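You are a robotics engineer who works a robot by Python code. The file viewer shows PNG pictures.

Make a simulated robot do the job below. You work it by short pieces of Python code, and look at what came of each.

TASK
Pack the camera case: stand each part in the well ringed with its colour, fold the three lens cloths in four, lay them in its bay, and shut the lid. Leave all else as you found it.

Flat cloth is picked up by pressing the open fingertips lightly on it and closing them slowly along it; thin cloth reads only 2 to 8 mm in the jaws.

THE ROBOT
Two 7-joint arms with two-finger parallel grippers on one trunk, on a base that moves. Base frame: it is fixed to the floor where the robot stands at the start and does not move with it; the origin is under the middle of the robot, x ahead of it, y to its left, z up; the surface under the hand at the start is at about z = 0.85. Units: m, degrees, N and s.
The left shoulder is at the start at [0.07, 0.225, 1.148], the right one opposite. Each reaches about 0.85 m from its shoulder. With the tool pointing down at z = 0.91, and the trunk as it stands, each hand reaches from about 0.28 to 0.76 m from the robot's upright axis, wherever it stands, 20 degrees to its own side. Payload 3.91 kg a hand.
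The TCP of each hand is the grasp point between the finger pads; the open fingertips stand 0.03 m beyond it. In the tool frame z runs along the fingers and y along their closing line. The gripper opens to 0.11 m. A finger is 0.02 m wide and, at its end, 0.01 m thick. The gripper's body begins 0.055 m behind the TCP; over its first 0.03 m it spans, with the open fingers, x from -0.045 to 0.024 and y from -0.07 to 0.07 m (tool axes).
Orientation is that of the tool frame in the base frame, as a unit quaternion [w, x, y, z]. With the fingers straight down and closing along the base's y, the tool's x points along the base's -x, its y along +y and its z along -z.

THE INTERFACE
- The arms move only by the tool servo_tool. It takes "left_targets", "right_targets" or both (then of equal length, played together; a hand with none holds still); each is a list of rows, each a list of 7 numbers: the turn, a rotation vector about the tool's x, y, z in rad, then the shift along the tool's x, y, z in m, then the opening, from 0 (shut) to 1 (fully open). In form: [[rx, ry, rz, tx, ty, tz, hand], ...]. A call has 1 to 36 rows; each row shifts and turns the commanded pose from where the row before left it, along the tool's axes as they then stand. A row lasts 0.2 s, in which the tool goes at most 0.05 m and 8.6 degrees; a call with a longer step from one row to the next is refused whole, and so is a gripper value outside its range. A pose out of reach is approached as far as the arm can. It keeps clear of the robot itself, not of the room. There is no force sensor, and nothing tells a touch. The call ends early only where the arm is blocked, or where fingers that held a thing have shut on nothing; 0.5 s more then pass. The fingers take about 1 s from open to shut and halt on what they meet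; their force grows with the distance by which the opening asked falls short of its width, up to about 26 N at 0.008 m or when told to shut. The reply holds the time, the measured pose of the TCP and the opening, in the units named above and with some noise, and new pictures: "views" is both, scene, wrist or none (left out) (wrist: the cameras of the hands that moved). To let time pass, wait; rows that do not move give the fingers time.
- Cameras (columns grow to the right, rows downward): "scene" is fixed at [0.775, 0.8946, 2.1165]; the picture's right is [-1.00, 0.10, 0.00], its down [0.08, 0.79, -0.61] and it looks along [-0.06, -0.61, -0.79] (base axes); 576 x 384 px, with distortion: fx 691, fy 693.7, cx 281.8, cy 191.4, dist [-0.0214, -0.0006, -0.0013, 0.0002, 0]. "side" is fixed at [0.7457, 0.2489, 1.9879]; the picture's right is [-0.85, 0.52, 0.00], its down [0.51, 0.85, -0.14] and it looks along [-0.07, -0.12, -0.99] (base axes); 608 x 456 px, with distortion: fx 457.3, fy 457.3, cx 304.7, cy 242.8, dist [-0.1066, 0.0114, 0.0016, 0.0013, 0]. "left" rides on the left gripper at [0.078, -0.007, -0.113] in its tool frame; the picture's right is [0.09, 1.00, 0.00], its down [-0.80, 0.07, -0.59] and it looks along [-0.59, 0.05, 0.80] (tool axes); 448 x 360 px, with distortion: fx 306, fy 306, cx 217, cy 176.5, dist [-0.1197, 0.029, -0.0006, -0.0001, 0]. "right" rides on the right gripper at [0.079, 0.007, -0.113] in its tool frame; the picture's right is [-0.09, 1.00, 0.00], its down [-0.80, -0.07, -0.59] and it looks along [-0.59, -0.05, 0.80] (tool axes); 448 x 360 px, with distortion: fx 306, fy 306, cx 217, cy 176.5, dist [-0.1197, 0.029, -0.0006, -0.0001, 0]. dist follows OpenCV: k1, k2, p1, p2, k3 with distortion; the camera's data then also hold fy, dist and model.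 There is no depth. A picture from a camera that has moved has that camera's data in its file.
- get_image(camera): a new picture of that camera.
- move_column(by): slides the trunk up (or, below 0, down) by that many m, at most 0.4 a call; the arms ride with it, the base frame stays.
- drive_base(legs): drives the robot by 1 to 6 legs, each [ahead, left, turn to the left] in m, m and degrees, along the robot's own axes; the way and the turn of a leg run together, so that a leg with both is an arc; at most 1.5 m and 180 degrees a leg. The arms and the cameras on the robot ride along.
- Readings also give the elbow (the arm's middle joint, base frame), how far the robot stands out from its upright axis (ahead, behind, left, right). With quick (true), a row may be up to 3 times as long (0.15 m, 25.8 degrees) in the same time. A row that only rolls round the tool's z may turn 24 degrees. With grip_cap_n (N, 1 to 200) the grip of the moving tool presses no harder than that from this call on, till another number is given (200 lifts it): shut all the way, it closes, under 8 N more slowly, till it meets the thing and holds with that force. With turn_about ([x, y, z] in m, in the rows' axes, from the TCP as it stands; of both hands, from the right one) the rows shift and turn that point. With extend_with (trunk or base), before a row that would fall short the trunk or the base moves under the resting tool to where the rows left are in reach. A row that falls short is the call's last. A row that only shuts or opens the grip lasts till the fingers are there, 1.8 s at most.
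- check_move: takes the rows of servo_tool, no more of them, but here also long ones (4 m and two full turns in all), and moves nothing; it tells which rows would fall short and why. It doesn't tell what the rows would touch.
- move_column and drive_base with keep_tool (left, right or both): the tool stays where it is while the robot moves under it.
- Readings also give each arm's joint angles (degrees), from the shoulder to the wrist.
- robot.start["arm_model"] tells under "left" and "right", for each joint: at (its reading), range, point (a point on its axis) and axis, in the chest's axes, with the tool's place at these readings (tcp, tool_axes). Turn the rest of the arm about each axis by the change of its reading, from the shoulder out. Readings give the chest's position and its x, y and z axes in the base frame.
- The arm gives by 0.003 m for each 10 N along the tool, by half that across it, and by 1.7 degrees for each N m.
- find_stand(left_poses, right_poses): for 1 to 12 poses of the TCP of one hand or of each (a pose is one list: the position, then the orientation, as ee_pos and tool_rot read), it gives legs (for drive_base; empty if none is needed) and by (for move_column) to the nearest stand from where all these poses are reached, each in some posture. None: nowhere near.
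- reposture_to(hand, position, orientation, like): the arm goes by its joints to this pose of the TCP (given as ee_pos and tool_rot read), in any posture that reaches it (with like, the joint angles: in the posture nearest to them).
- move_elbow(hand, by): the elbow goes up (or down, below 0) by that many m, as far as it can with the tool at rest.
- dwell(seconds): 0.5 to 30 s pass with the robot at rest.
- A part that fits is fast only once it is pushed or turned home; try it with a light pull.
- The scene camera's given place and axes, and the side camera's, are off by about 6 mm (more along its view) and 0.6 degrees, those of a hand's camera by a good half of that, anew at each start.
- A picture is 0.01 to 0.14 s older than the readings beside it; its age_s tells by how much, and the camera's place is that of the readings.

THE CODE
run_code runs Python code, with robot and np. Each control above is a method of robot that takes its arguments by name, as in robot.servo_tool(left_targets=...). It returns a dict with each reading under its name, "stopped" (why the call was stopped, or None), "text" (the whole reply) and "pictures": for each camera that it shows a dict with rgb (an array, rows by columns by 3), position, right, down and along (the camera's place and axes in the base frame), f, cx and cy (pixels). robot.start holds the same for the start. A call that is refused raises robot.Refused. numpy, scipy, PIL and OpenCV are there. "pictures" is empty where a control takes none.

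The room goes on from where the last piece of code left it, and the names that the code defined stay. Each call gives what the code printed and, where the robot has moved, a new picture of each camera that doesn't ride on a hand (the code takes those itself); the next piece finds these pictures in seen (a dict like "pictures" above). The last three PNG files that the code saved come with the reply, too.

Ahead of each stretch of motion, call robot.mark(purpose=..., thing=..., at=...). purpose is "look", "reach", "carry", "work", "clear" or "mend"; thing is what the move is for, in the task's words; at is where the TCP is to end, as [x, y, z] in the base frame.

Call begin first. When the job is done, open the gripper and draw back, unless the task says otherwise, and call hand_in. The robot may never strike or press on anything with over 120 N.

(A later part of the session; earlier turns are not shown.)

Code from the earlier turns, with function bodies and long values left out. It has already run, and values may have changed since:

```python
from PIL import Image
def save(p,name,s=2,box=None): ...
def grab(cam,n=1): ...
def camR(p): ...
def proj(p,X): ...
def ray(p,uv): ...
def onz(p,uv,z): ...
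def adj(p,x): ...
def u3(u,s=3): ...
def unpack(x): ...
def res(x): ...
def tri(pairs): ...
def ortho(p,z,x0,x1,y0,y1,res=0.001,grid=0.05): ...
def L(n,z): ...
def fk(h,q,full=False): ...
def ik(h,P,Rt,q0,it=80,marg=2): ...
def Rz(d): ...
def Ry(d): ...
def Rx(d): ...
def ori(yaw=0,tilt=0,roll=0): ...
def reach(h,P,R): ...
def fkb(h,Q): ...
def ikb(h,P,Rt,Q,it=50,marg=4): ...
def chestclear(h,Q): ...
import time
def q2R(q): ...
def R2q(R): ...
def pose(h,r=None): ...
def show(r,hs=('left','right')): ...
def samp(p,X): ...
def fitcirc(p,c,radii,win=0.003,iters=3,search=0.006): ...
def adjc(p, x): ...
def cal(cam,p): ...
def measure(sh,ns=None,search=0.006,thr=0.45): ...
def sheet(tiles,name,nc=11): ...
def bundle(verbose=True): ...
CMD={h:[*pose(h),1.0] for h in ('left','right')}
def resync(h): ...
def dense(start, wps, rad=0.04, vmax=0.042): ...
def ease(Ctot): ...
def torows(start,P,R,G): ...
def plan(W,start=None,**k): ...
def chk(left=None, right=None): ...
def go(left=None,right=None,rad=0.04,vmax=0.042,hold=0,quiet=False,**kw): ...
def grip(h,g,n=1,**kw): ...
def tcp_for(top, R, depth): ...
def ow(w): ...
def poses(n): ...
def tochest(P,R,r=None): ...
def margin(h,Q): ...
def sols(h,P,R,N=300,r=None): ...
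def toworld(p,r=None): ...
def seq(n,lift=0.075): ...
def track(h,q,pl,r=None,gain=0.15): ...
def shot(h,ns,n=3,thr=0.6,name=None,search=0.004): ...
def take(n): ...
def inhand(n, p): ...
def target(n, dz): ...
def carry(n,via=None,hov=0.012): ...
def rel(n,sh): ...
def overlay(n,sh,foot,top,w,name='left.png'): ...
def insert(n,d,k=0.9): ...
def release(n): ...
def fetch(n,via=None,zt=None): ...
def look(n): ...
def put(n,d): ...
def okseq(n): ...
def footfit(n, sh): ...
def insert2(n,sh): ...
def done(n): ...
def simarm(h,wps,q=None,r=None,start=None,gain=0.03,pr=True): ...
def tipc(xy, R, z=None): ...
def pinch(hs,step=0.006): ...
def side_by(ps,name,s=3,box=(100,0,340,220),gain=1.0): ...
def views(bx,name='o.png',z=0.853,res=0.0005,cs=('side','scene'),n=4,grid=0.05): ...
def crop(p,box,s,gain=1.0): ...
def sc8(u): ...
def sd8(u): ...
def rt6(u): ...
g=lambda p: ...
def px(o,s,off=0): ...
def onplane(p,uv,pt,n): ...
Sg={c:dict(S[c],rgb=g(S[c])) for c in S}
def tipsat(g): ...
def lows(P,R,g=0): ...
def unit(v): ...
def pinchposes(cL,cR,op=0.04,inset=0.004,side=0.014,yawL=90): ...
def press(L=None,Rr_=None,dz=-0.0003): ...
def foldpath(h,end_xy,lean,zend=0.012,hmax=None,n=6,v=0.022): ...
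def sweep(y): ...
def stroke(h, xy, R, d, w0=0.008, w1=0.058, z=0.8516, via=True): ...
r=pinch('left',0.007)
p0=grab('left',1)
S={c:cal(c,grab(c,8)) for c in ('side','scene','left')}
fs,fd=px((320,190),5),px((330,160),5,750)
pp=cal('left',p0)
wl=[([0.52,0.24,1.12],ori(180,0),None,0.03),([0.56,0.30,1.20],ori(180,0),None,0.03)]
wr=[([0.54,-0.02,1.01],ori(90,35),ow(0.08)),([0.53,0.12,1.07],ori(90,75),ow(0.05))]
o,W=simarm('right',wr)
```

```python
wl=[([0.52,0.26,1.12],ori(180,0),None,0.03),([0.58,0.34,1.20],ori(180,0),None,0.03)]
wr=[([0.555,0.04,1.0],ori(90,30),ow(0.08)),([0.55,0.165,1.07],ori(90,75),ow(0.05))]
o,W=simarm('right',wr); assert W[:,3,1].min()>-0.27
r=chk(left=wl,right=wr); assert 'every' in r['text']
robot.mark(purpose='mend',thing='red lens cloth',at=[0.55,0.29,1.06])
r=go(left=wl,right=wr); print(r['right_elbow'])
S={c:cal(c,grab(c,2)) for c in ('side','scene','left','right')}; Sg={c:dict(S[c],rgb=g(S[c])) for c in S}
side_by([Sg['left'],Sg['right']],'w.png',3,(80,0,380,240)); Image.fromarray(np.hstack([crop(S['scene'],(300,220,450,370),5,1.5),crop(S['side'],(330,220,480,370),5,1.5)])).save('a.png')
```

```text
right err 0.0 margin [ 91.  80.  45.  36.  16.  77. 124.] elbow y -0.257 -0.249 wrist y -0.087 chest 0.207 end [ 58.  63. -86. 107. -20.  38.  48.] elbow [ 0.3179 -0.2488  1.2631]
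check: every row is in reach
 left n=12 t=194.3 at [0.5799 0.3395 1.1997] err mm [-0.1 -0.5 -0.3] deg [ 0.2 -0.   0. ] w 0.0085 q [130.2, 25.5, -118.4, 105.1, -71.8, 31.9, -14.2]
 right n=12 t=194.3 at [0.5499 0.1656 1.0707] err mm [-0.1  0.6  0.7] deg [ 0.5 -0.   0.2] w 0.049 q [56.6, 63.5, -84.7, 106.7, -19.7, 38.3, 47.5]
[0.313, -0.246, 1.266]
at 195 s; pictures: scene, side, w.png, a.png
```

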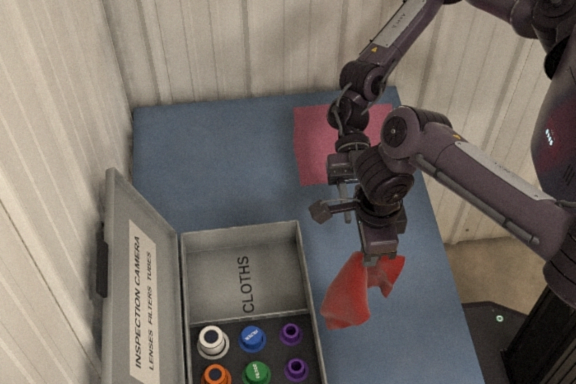

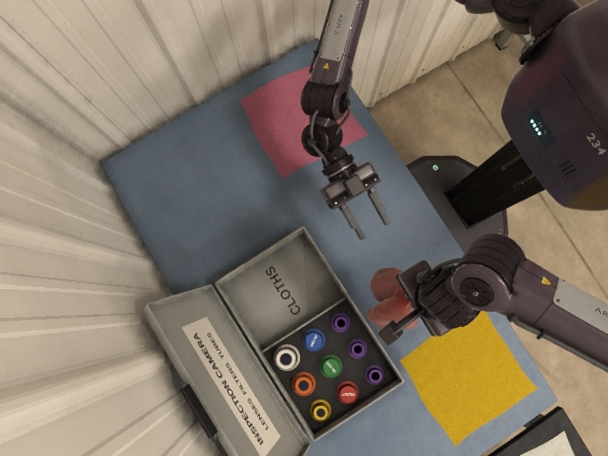

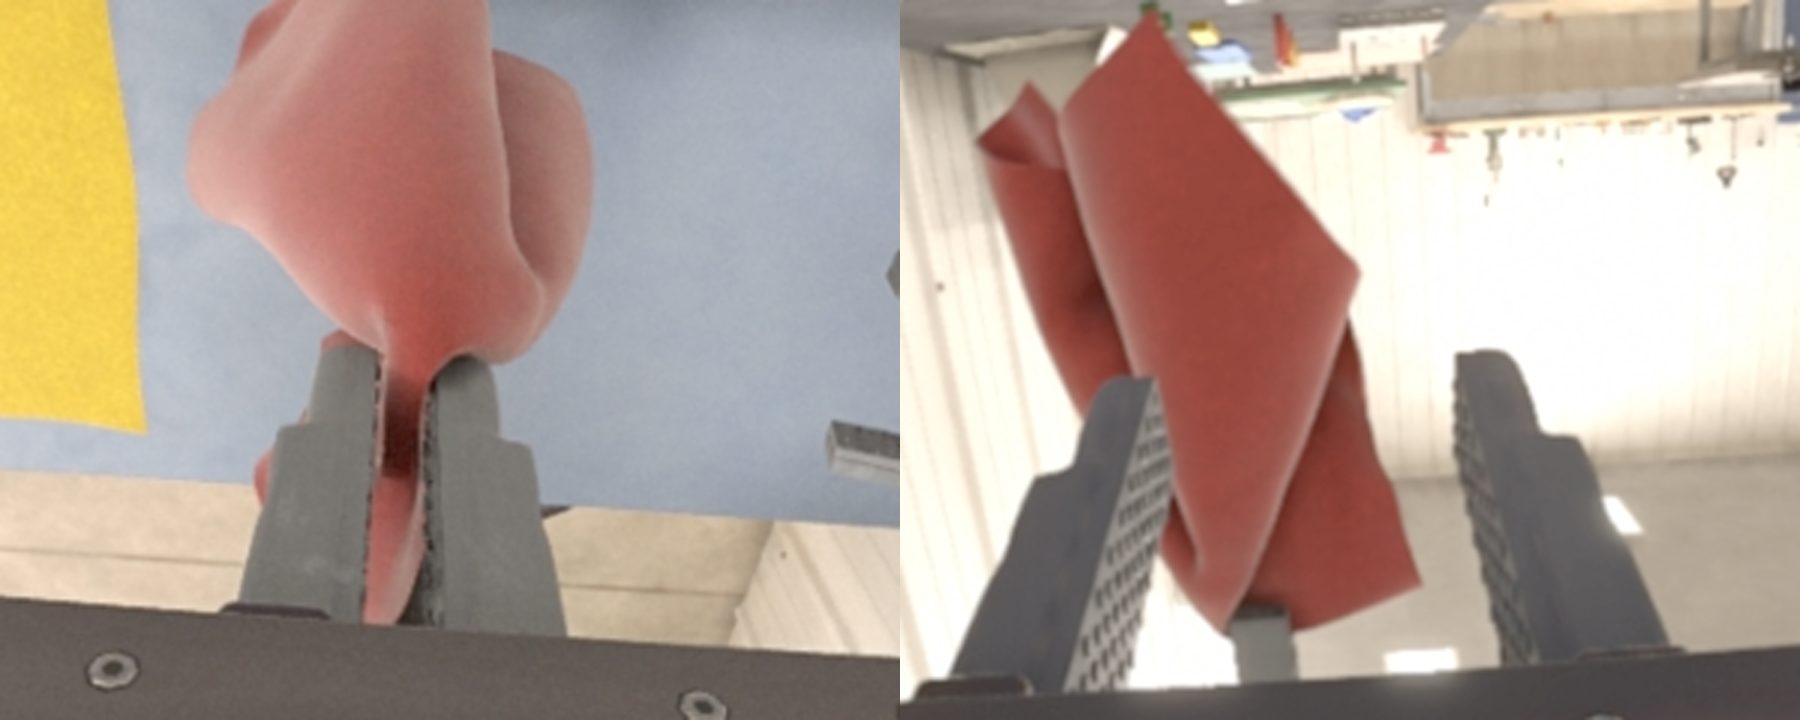

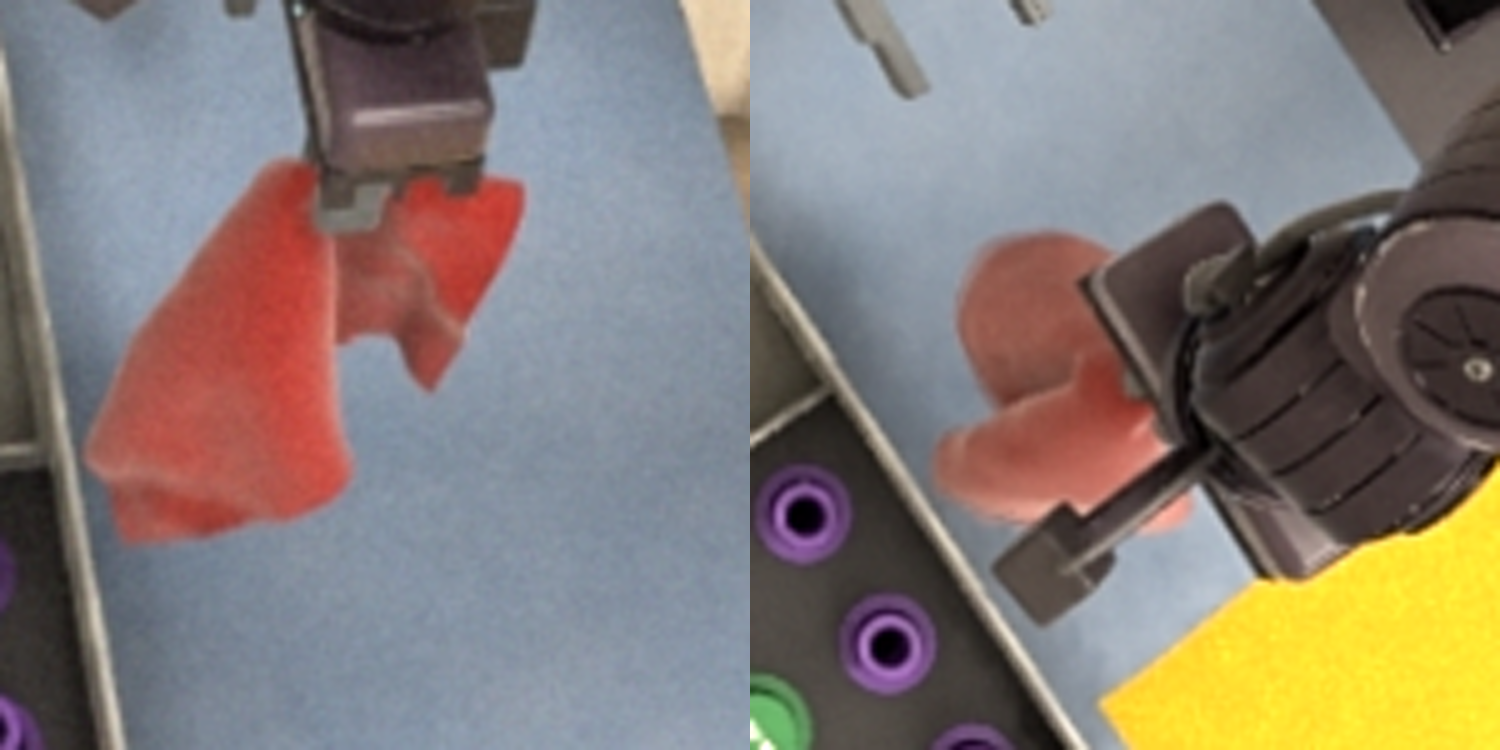

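```python
fr=px((80,0),3,900)
d_=ray(S['right'],fr((1150,12)))[0]; print([(S['right']['position']+d_*(y-S['right']['position'][1])/d_[1]).round(3) for y in (0.28,0.30,0.32,0.34)])
print('b1',tri([(S['right'],fr((1028,83))),(S['scene'],px((300,220),5)((125,545)))]))
wl=[([0.54,0.35,1.30],ori(240,0),None,0.02)]; wr=[([0.525,0.19,1.035],ori(68,105),ow(0.04))]
o,W=simarm('right',wr); assert W[:,3,1].min()>-0.27; print(lows(*wr[0][:2]))
r=chk(left=wl,right=wr); assert 'every' in r['text']
robot.mark(purpose='mend',thing='red lens cloth',at=[0.57,0.30,1.07])
r=go(left=wl,right=wr); print(r['right_elbow'])
for i in range(2): S={c:cal(c,grab(c,1)) for c in ('side','scene','left','right')}
Sg={c:dict(S[c],rgb=g(S[c])) for c in S}
side_by([Sg['left'],Sg['right']],'w.png',3,(80,0,380,240)); Image.fromarray(np.hstack([crop(S['scene'],(320,190,470,340),5,1.5),crop(S['side'],(330,220,480,370),5,1.5)])).save('a.png')
```

```text
[array([0.582, 0.28 , 0.985]), array([0.585, 0.3  , 0.982]), array([0.588, 0.32 , 0.979]), array([0.591, 0.34 , 0.976])]
b1 (array([0.6433, 0.3719, 0.9876]), [array([-2.4,  0.3]), array([1.3, 0.2])])
right err 0.0003 margin [ 90.  76.  63.  37.  57.  74. 124.] elbow y -0.248 -0.218 wrist y -0.069 chest 0.177 end [ 24.  53. -80. 101.  27.  41.  48.] elbow [ 0.2698 -0.2179  1.1702]
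(np.float64(1.0331), np.float64(0.8986))
check: every row is in reach
 left n=10 t=198.1 at [0.5398 0.3498 1.2996] err mm [-0.2 -0.2 -0.4] deg [ 0.2  0.1 -0.1] w 0.0087 q [149.0, 26.3, -120.9, 108.8, -73.5, 48.3, 45.1]
 right n=10 t=198.1 at [0.5248 0.1908 1.035 ] err mm [-0.2  0.8  0. ] deg [-0.1  0.   0.1] w 0.0389 q [23.7, 53.7, -79.8, 100.9, 27.3, 41.8, 47.6]
[0.267, -0.216, 1.173]
at 199 s; pictures: scene, side, w.png, a.png
```

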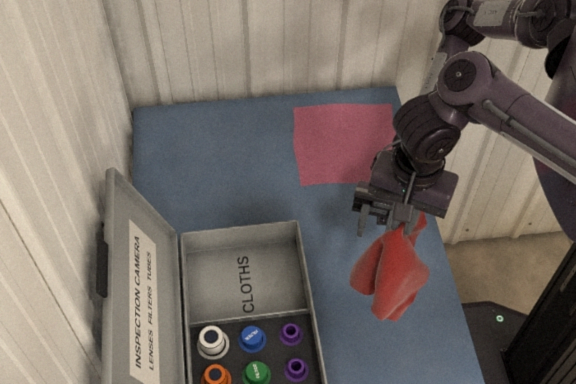

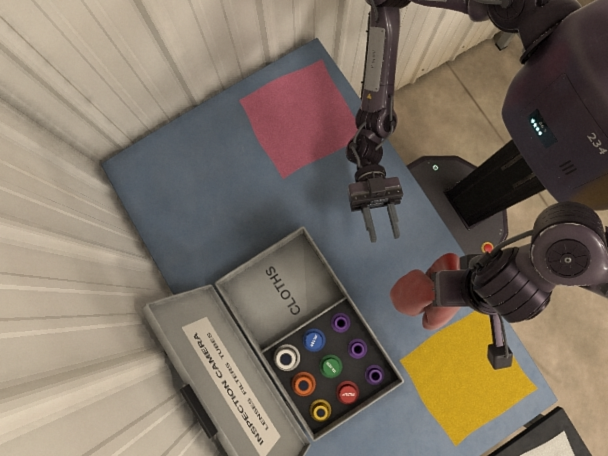

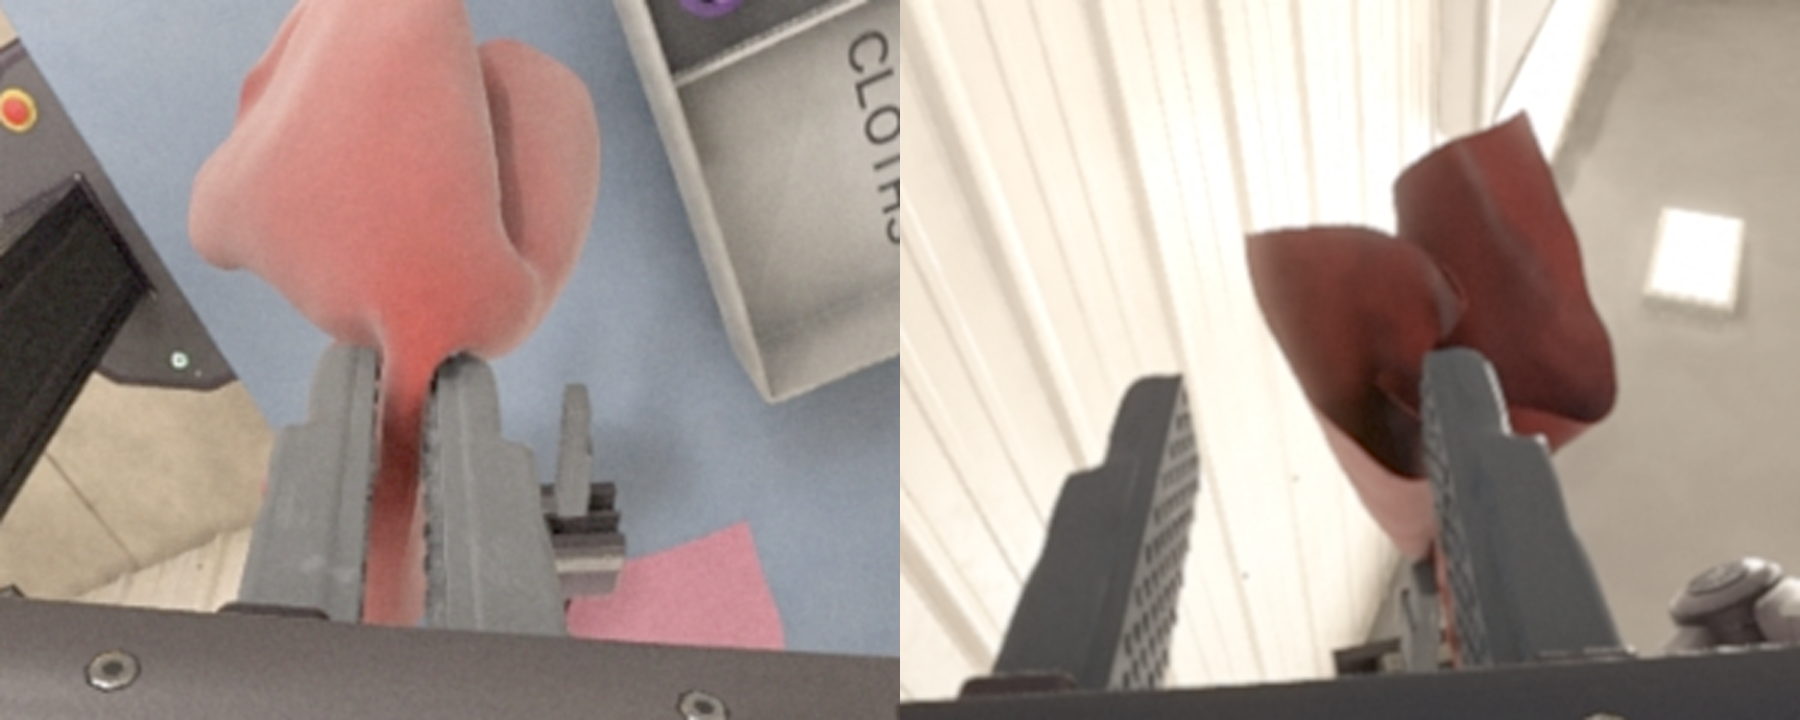

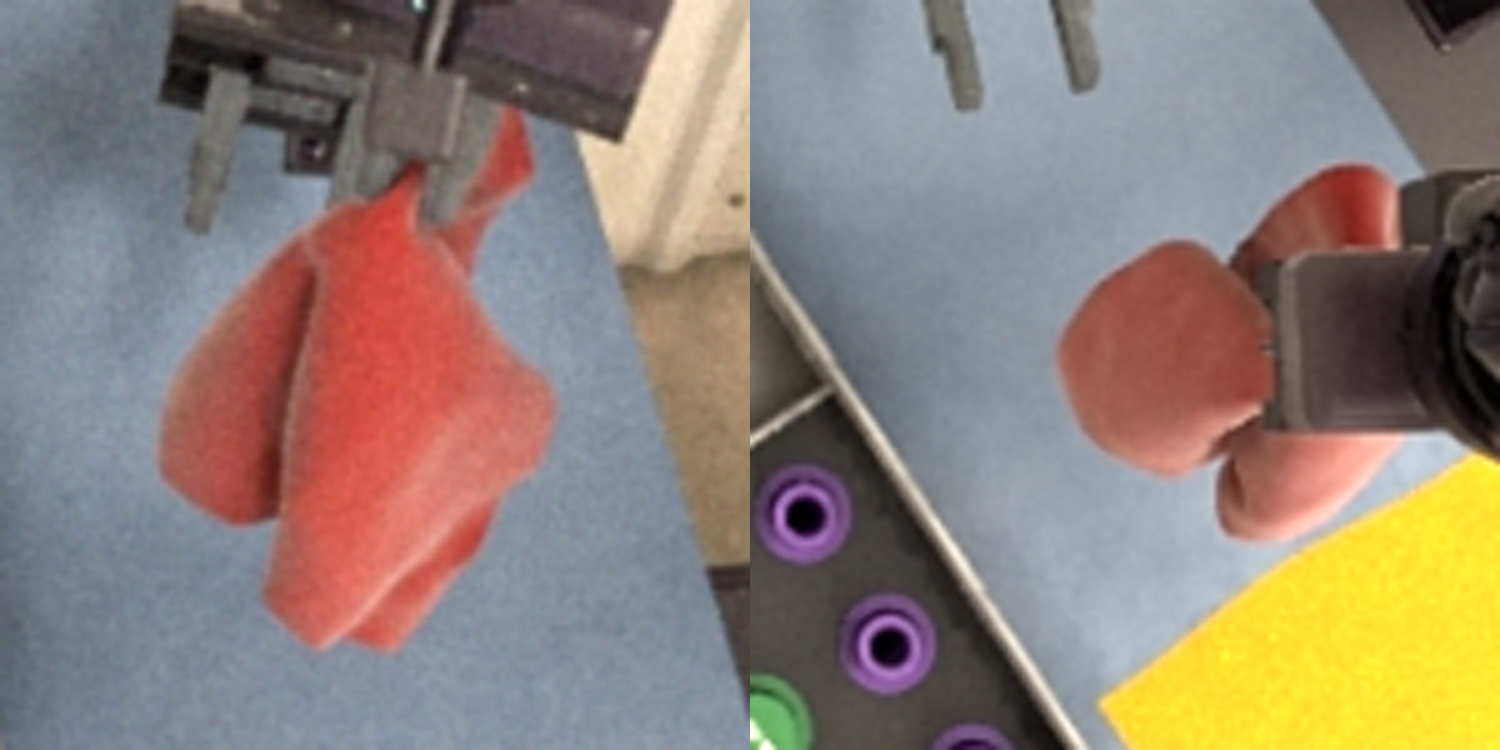

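```python
def redmask(p):
    im=p['rgb'].astype(int); return (im[...,0]>im[...,1]*1.25+4)&(im[...,0]>im[...,2]*1.25+4)
def extreme(p,box,d):
    m=redmask(p)[box[1]:box[3],box[0]:box[2]]; v,u=np.nonzero(m); s=u*d[0]+v*d[1]; k=s>s.max()-0.8; return np.array([u[k].mean()+box[0],v[k].mean()+box[1]])+0.5*unit(d)
out=[]
for i in range(8):
    pr_,ps_=cal('right',grab('right',1)),cal('side',grab('side',1))
    a_=extreme(pr_,(150,40,235,130),(-1,-0.4)); b_=extreme(ps_,(375,270,420,320),(-1,0)); X,e=tri([(pr_,a_),(ps_,b_)]); out.append(X); print(X,a_,b_,e)
cB=np.mean(out,0); print(cB)
```

```text
[0.5924 0.3126 1.0837] [196.5358  82.3143] [390.5 290.5] [array([-0., -0.]), array([ 0., -0.])]
[0.5924 0.3126 1.0837] [196.5358  82.3143] [390.5 290.5] [array([-0., -0.]), array([ 0., -0.])]
[0.5929 0.3134 1.0843] [196.5358  82.3143] [390.5 291. ] [array([-0.1, -0. ]), array([ 0.1, -0. ])]
[0.5924 0.3126 1.0837] [196.5358  82.3143] [390.5 290.5] [array([-0., -0.]), array([ 0., -0.])]
[0.5929 0.3134 1.0843] [196.5358  82.3143] [390.5 291. ] [array([-0.1, -0. ]), array([ 0.1, -0. ])]
[0.5929 0.3134 1.0843] [196.5358  82.3143] [390.5 291. ] [array([-0.1, -0. ]), array([ 0.1, -0. ])]
[0.5929 0.3134 1.0843] [196.5358  82.3143] [390.5 291. ] [array([-0.1, -0. ]), array([ 0.1, -0. ])]
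[0.5924 0.3126 1.0837] [196.5358  82.3143] [390.5 290.5] [array([-0., -0.]), array([ 0., -0.])]
[0.5926 0.313  1.084 ]
at 200 s; pictures: none, as the robot has not moved
```

```python
Rg=ori(60,110); a=cB-Rg@np.array([0.006,0,0.009])
wr=[(a-Rg[:,2]*0.055,Rg,ow(0.04),0.025),(a,Rg,None,0.014)]
o,W=simarm('right',wr); r=chk(right=wr); assert 'every' in r['text']
robot.mark(purpose='mend',thing='red lens cloth',at=a.tolist())
r=go(right=wr,rad=0.02); p0=grab('right',1)
r=grip('right',0.0); p1=grab('right',1)
side_by([dict(p0,rgb=g(p0)),dict(p1,rgb=g(p1))],'w.png',4,(120,40,320,220))
```

```text
right err 0.0003 margin [ 90.  56.  68.  44.  54.  75. 125.] elbow y -0.212 -0.137 wrist y -0.014 chest 0.138 end [ 28.  33. -77.  95.  27.  26.  43.] elbow [ 0.3148 -0.1372  1.1197]
check: every row is in reach
 right n=9 t=202.7 at [0.5865 0.3047 1.0866] err mm [-0.9  0.8  0.1] deg [-0.   0.1 -0.1] w 0.0389 q [28.2, 34.0, -77.3, 96.4, 27.9, 25.9, 42.9]
 grip right 0.0018 [0.5865 0.3047 1.087 ] None
at 204 s; pictures: scene, side, w.png
```

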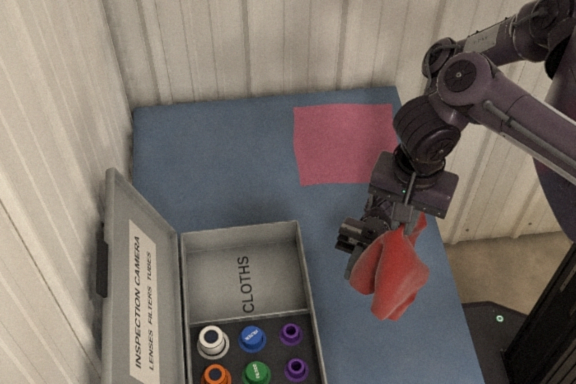

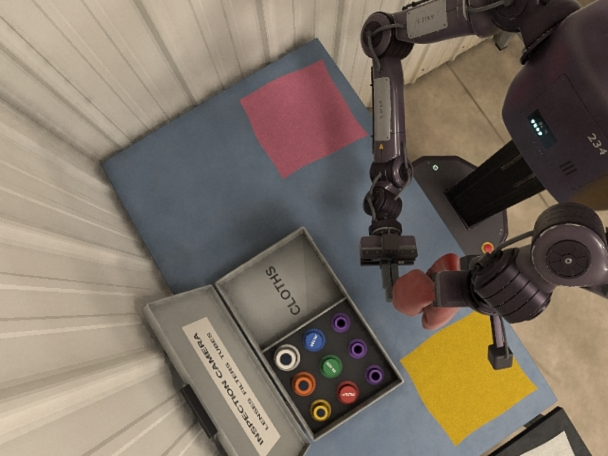

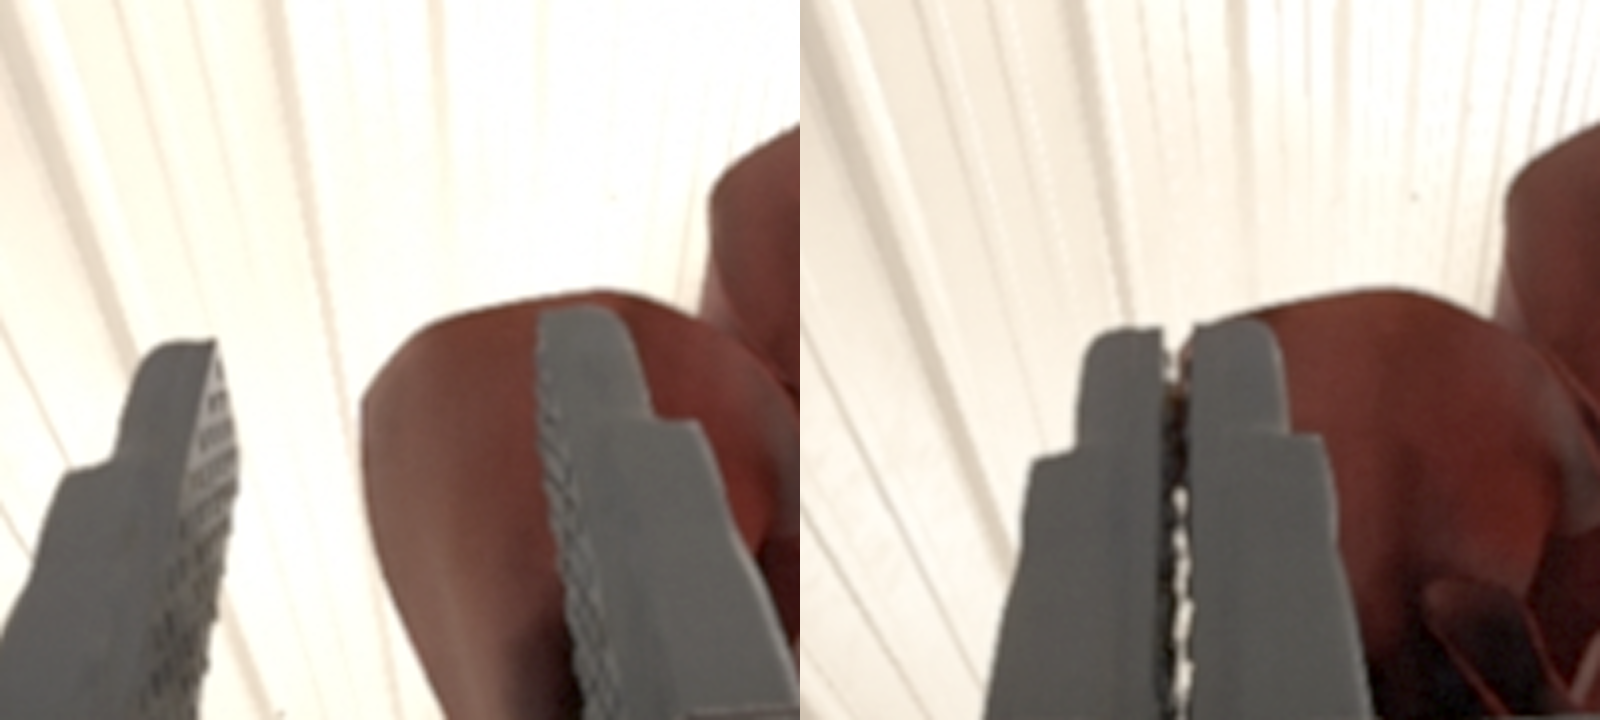

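```python
AL=np.array([0,0,0.03]); AR=np.array([-0.005,0,0.015])
aL=CMD['left'][0]+CMD['left'][1]@AL; aR=CMD['right'][0]+CMD['right'][1]@AR; print(aL,aR,np.linalg.norm(aL-aR))
wl=[];wr=[]
for (l,Rl,r_,Rr) in [([0.545,0.375,1.24],ori(250,5),[0.58,0.26,1.12],ori(72,75)),([0.55,0.385,1.18],ori(260,15),[0.57,0.225,1.18],ori(82,35)),([0.55,0.36,1.12],ori(270,30),[0.56,0.22,1.23],ori(90,-10))]:
    print(np.linalg.norm(np.subtract(l,r_))); wl.append((np.array(l)-Rl@AL,Rl,None,0.03)); wr.append((np.array(r_)-Rr@AR,Rr,None,0.03))
wl2=[([0.55,0.40,1.10],ori(270,50),ow(0.05),0.02),([0.55,0.39,1.02],ori(270,82),ow(0.04))]
o,W=simarm('right',wr); assert W[:,3,1].min()>-0.27; o,W=simarm('left',wl+wl2)
r=chk(left=wl+wl2,right=wr+[(None,None,None)]*2); assert 'every' in r['text']
robot.mark(purpose='mend',thing='red lens cloth',at=wr[-1][0].tolist())
r=go(left=wl,right=wr); grip('left',ow(0.04))
robot.mark(purpose='mend',thing='red lens cloth',at=[0.55,0.39,1.02])
r=go(left=wl2)
for i in range(3): S={c:cal(c,grab(c,1)) for c in ('side','scene','left','right')}
Sg={c:dict(S[c],rgb=g(S[c])) for c in S}
side_by([Sg['left'],Sg['right']],'w.png',3,(80,0,380,240)); Image.fromarray(np.hstack([crop(S['scene'],(300,160,450,310),5,1.5),crop(S['side'],(310,170,460,320),5,1.5)])).save('a.png')
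```

```text
[0.54 0.35 1.27] [0.5936 0.3147 1.0964] 0.1851049703390426
0.16985287751463019
0.161245154965971
0.17832554500126999
right err 0.0003 margin [37. 27. 34. 24.  1. 74. 89.] elbow y -0.229 0.01 wrist y 0.008 chest 0.147 end [ 133.    4. -113.   91.  -83.   41.   77.] elbow [0.4134 0.0097 1.5468]
left err 0.0 margin [ 23.  52.  17.  25.  11.  58. 106.] elbow y 0.592 0.74 wrist y 0.35 chest 0.159 end [  72.   63. -121.   93.   15.   57.   58.] elbow [0.3328 0.7209 1.2933]
check: every row is in reach
 left n=18 t=208.4 at [0.5493 0.3753 1.1455] err mm [-0.7  0.3 -0.5] deg [0.2 0.2 0. ] w 0.0087 q [122.5, 58.3, -122.8, 119.7, -50.1, 25.9, 67.4]
 right n=18 t=208.4 at [0.5593 0.219  1.2457] err mm [-0.7  1.3  0.1] deg [ 0.  -0.2  0.1] w 0.0016 q [132.7, 5.0, -111.5, 92.9, -83.6, 39.9, 78.1]
 grip left 0.0398 [0.5497 0.3747 1.1458] None
 left n=8 t=211.8 at [0.55   0.3896 1.0199] err mm [ 0.  -0.4 -0.1] deg [ 0.1  0.2 -0.4] w 0.0398 q [70.4, 63.8, -117.4, 94.1, 10.3, 56.2, 54.9]
at 212 s; pictures: scene, side, w.png, a.png
```

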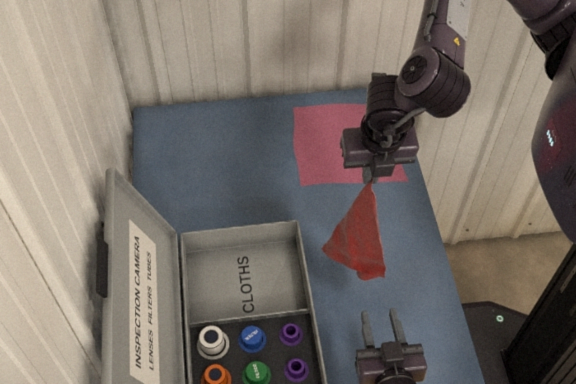

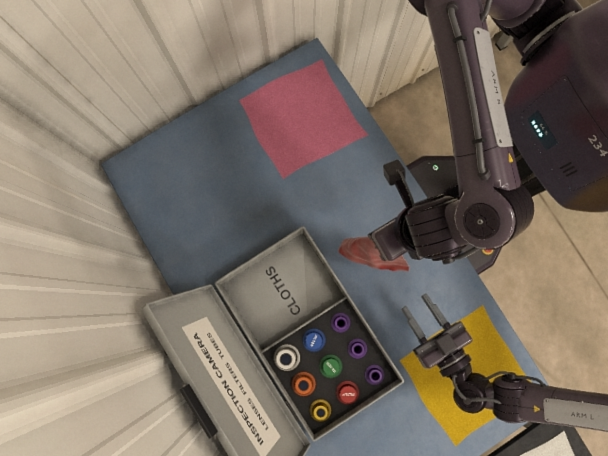

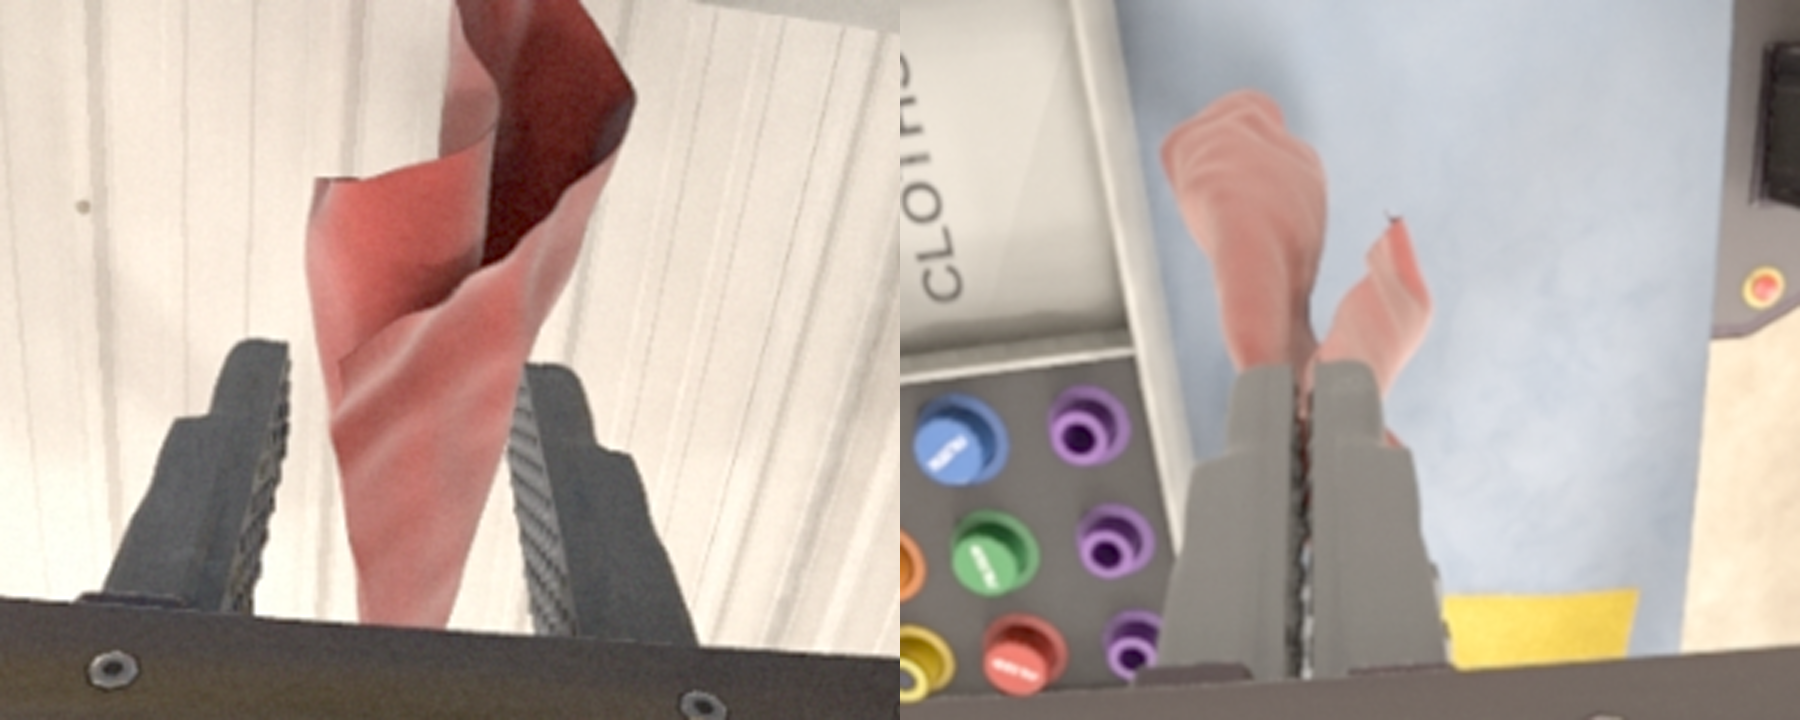

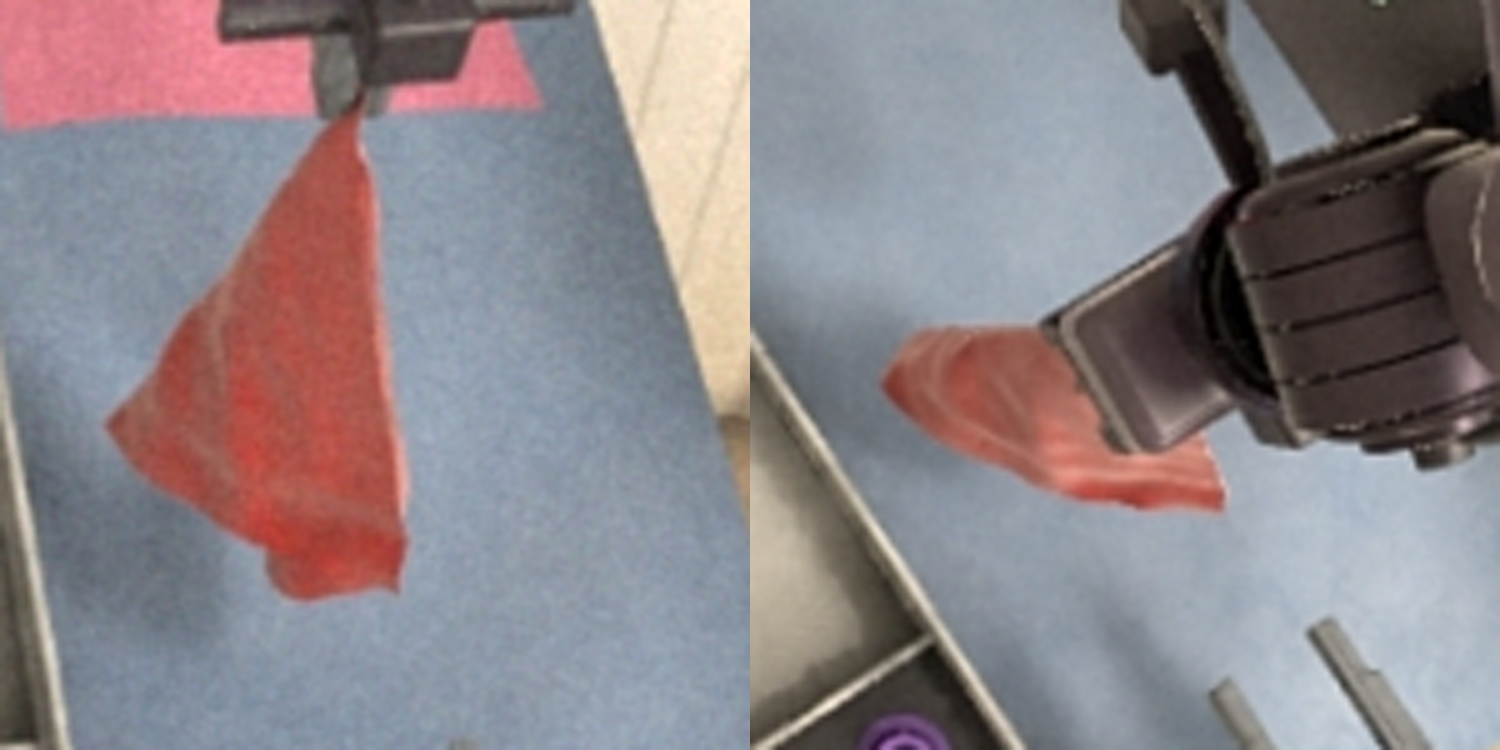

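```python
for i in range(6): S={c:cal(c,grab(c,1)) for c in ('side','scene','left')}
S={c:cal(c,grab(c,3)) for c in ('side','scene','left')}
Image.fromarray(np.hstack([crop(S['scene'],(345,235,405,295),10,1.5),crop(S['side'],(365,230,425,290),10,1.5),crop(S['left'],(170,50,290,170),5,1.0)])).save('a.png')
```

```text
at 217 s; pictures: a.png
```

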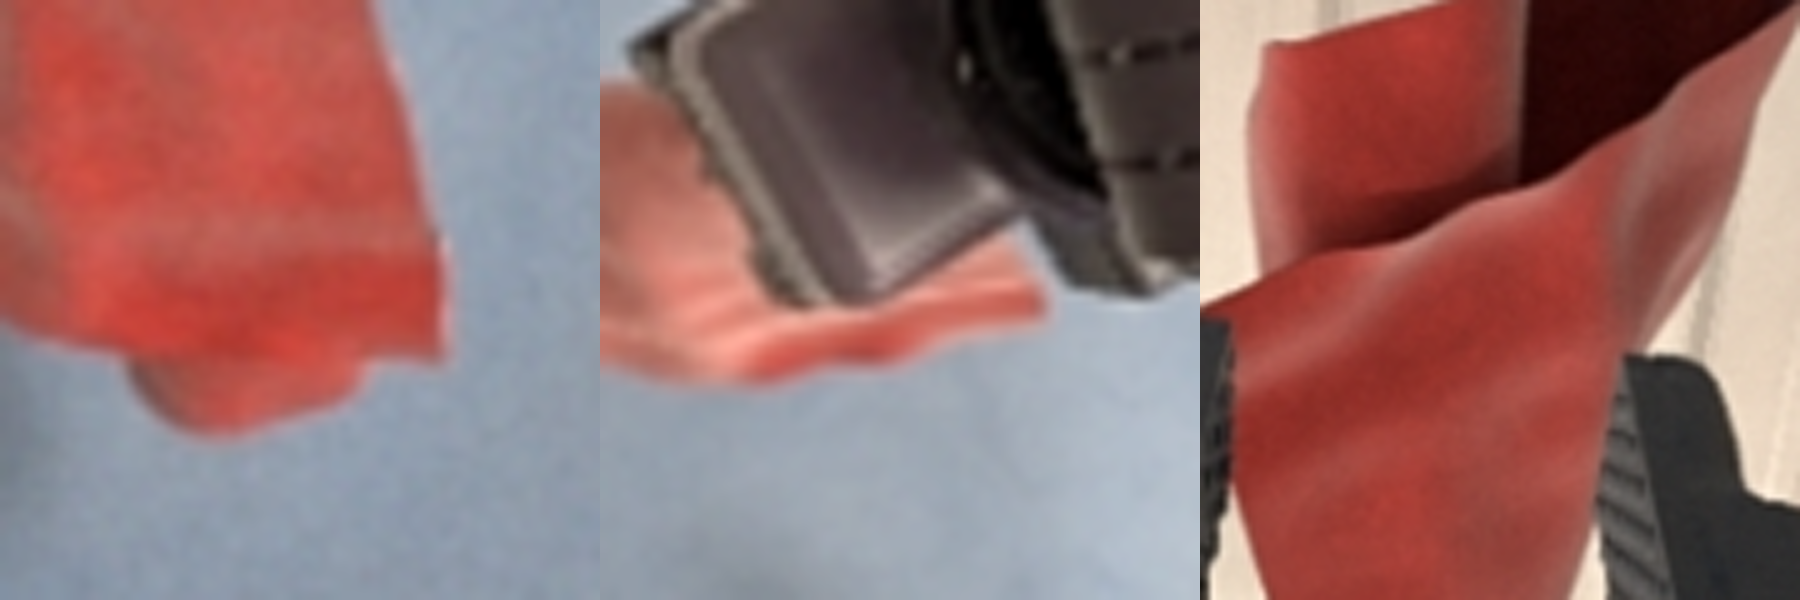

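```python
out=[]
for i in range(14):
    ps_=cal('side',grab('side',1)); b_=extreme(ps_,(385,252,425,290),(1,0.7)); out.append(b_); print(b_,onz(ps_,b_,1.02)[0])
S={c:cal(c,grab(c,2)) for c in ('side','scene','left')}
Image.fromarray(np.hstack([crop(S['scene'],(345,235,405,295),10,1.5),crop(S['side'],(365,230,425,290),10,1.5),crop(S['left'],(150,50,270,170),5,1.0)])).save('a.png')
```

```text
[409.0763 259.2867] [0.5119 0.2817 1.02  ]
[409.0763 259.2867] [0.5119 0.2817 1.02  ]
[409.0763 259.2867] [0.5119 0.2817 1.02  ]
[409.0763 259.2867] [0.5119 0.2817 1.02  ]
[409.0763 259.2867] [0.5119 0.2817 1.02  ]
[409.0763 259.2867] [0.5119 0.2817 1.02  ]
[409.0763 259.2867] [0.5119 0.2817 1.02  ]
[409.0763 259.2867] [0.5119 0.2817 1.02  ]
[409.0763 259.2867] [0.5119 0.2817 1.02  ]
[409.0763 259.2867] [0.5119 0.2817 1.02  ]
[409.0763 259.2867] [0.5119 0.2817 1.02  ]
[409.0763 259.2867] [0.5119 0.2817 1.02  ]
[409.0763 259.2867] [0.5119 0.2817 1.02  ]
[409.0763 259.2867] [0.5119 0.2817 1.02  ]
at 218 s; pictures: a.png
```

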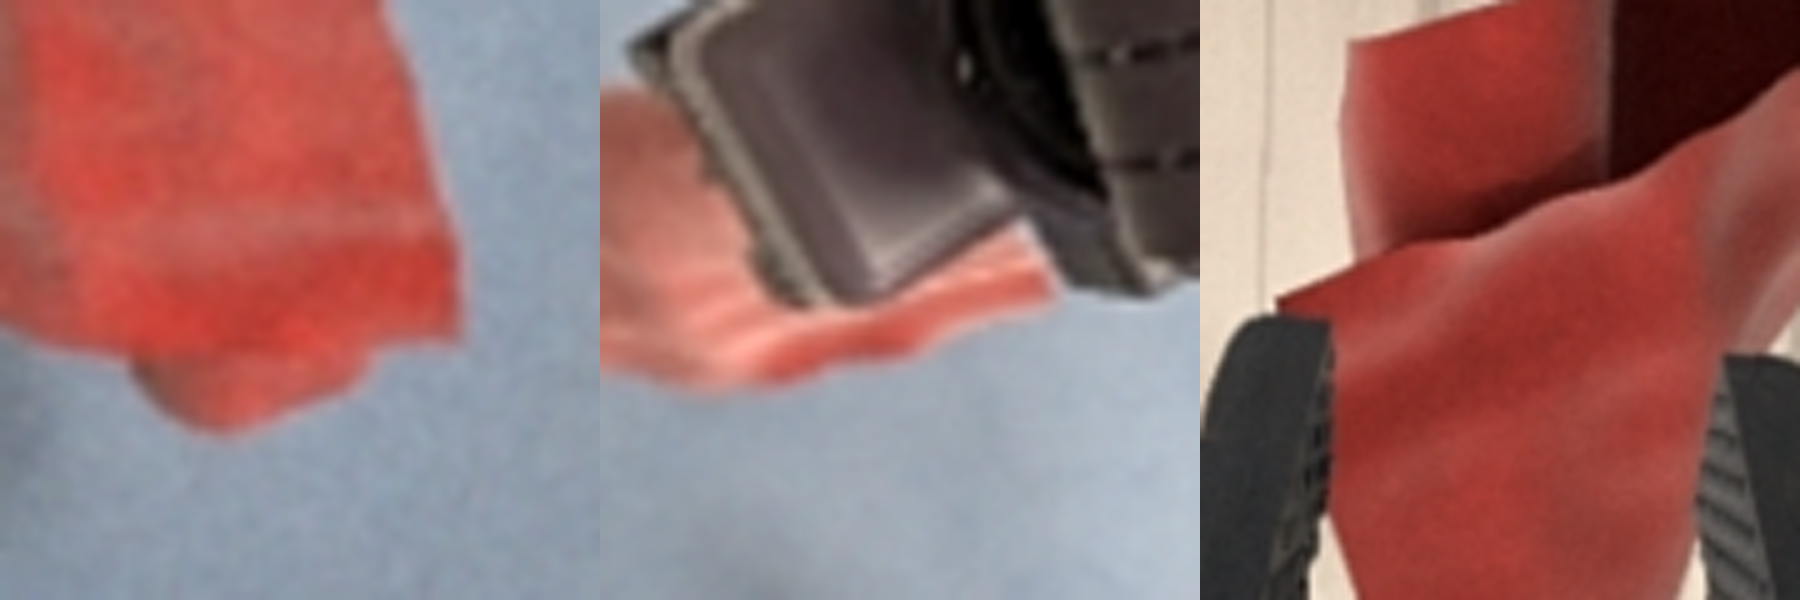

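```python
c2,e=tri([(S['scene'],px((345,235),10)((462,343))),(S['side'],px((365,230),10,600)((1058,297))),(S['left'],px((150,50),5,1200)((1276,298)))]); print(c2,e)
aR=CMD['right'][0]+CMD['right'][1]@AR; aR2=np.array([0.575,0.21,1.24]); cp=aR2+Rz(-45)@(c2-aR); print(cp)
Rr=ori(45,-10); Rg=ori(-57,78); a=cp-Rg@np.array([0.004,0,0.012])
wr=[(aR2-Rr@AR,Rr,None,0.006)]; wl=[(a-Rg[:,2]*0.06,Rg,ow(0.04),0.012)]
o,W=simarm('right',wr); o,W=simarm('left',wl+[(a,Rg,None)]); r=chk(left=wl+[(a,Rg,None)],right=wr+[(None,None,None)]); assert 'every' in r['text']
robot.mark(purpose='mend',thing='red lens cloth',at=a.tolist())
r=go(left=wl,right=wr)
for i in range(10): grab('side',1); time.sleep(0.5)
S={c:cal(c,grab(c,2)) for c in ('side','scene','left')}
Image.fromarray(np.hstack([crop(S['scene'],(335,245,395,305),10,1.5),crop(S['side'],(355,240,415,300),10,1.5),crop(S['left'],(150,40,270,160),5,1.0)])).save('a.png')
```

```text
[0.5123 0.2836 1.0274] [array([ 0.4, -0.6]), array([-0.2,  0.6]), array([-0.2, -0.6])]
[0.5862 0.2887 1.0374]
right err 0.0 margin [36. 26. 29. 53.  1. 65. 58.] elbow y 0.01 0.015 wrist y 0.259 chest 0.162 end [ 134.    3. -118.   85.  -83.   50.  114.] elbow [0.4129 0.0137 1.5489]
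left err 0.0 margin [101.  75.  31.  25.  61.  63. 113.] elbow y 0.719 0.745 wrist y 0.512 chest 0.174 end [  62.   61. -111.  114.   23.    4.   59.] elbow [0.3291 0.719  1.2672]
check: every row is in reach
 left n=8 t=221.2 at [0.5477 0.3454 1.0557] err mm [-0.6 -1.7 -0.5] deg [ 0.1  0.3 -0.1] w 0.0398 q [64.0, 73.3, -114.6, 121.5, 21.9, 9.5, 56.0]
 right n=8 t=221.2 at [0.573  0.2099 1.2561] err mm [-0.4  1.5  0.5] deg [ 0.2 -0.1 -0.2] w 0.0016 q [139.5, 2.0, -124.4, 88.5, -72.6, 55.7, 119.3]
at 222 s; pictures: scene, side, a.png
```

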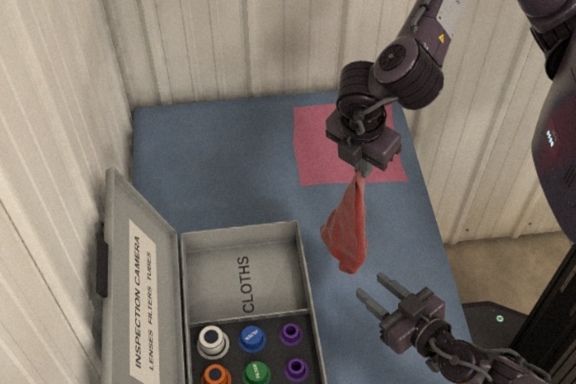

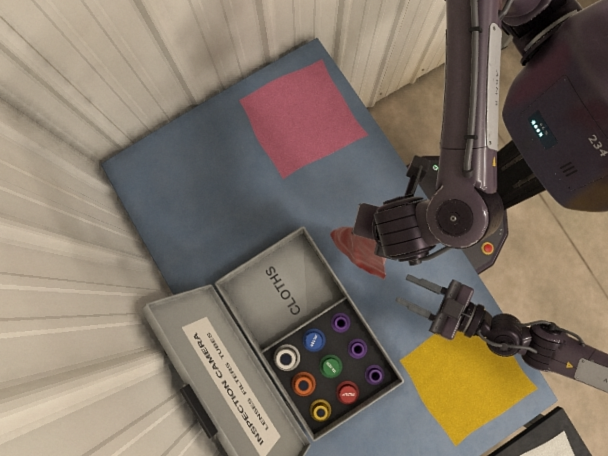

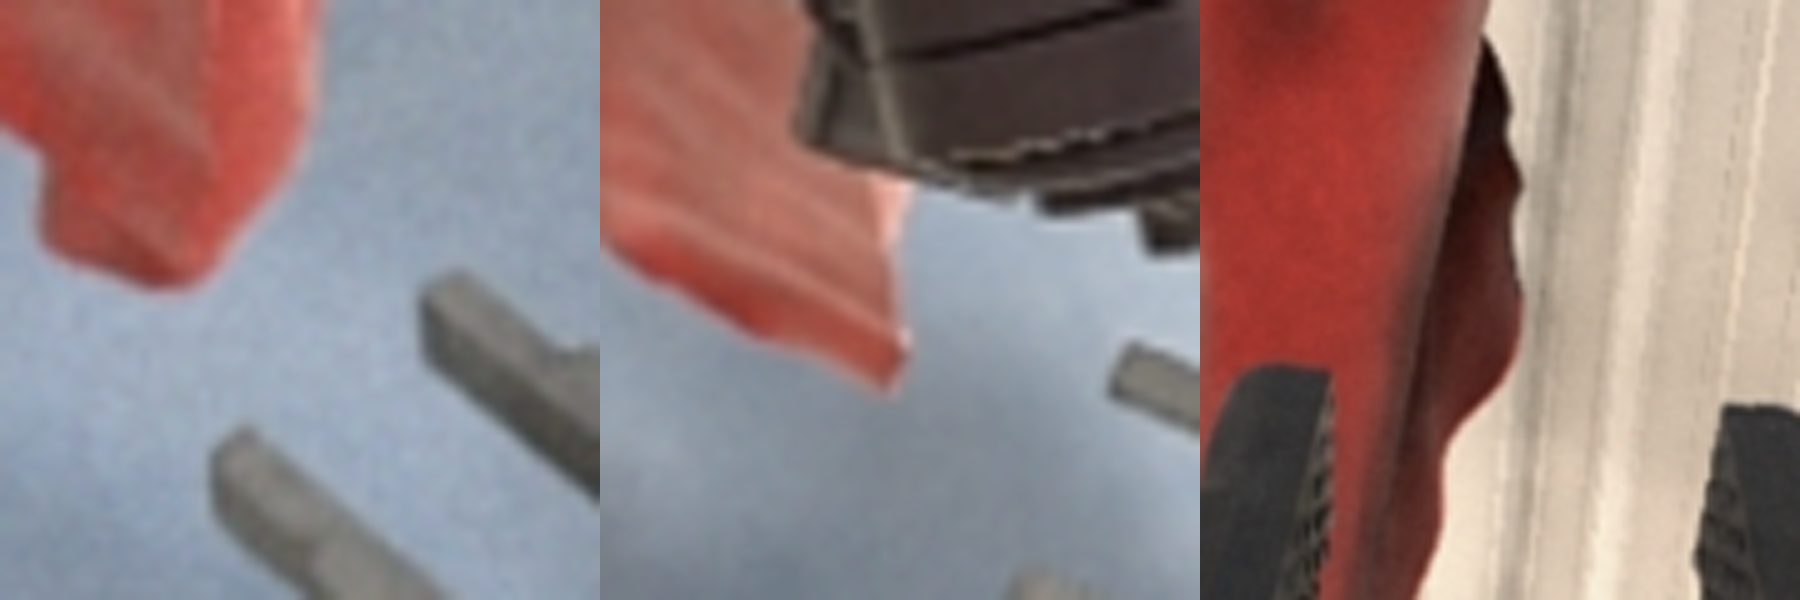

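```python
S={c:cal(c,grab(c,2)) for c in ('side','scene','left')}
b_=extreme(S['side'],(370,262,392,290),(0.3,1)); cs=onz(S['side'],b_,1.0374)[0]; print(b_,cs,(proj(S['left'],cs)-[150,40]+.5)*5-.5+[1200,0])
for z in (1.03,1.045): c_=onz(S['side'],b_,z)[0]; print(z,(proj(S['left'],c_)-[150,40]+.5)*5-.5+[1200,0])
resync('left'); a=cs-Rg@np.array([0.005,0,0.011]); 
wl=[(a-Rg[:,2]*0.04,Rg,ow(0.036),0.015),(a,Rg,None,0.012)]
r=chk(left=wl); assert 'every' in r['text']
robot.mark(purpose='mend',thing='red lens cloth',at=a.tolist())
r=go(left=wl,rad=0.012); S={c:cal(c,grab(c,2)) for c in ('side','scene','left')}
Image.fromarray(np.hstack([crop(S['scene'],(325,235,385,295),10,1.5),crop(S['side'],(355,240,415,300),10,1.5),crop(S['left'],(150,60,270,180),5,1.3)])).save('a.png')
```

```text
[383.1437 278.1456] [0.5839 0.2862 1.0374] [[1514.0394  289.297 ]]
1.03 [[1511.9735  231.5826]]
1.045 [[1516.0931  346.5965]]
check: every row is in reach
 left n=6 t=223.9 at [0.5793 0.2951 1.0444] err mm [ 0.7  0.7 -0.2] deg [ 0.  -0.2 -0.1] w 0.0357 q [63.8, 61.0, -113.4, 115.0, 23.8, 3.3, 58.4]
at 224 s; pictures: scene, side, a.png
```

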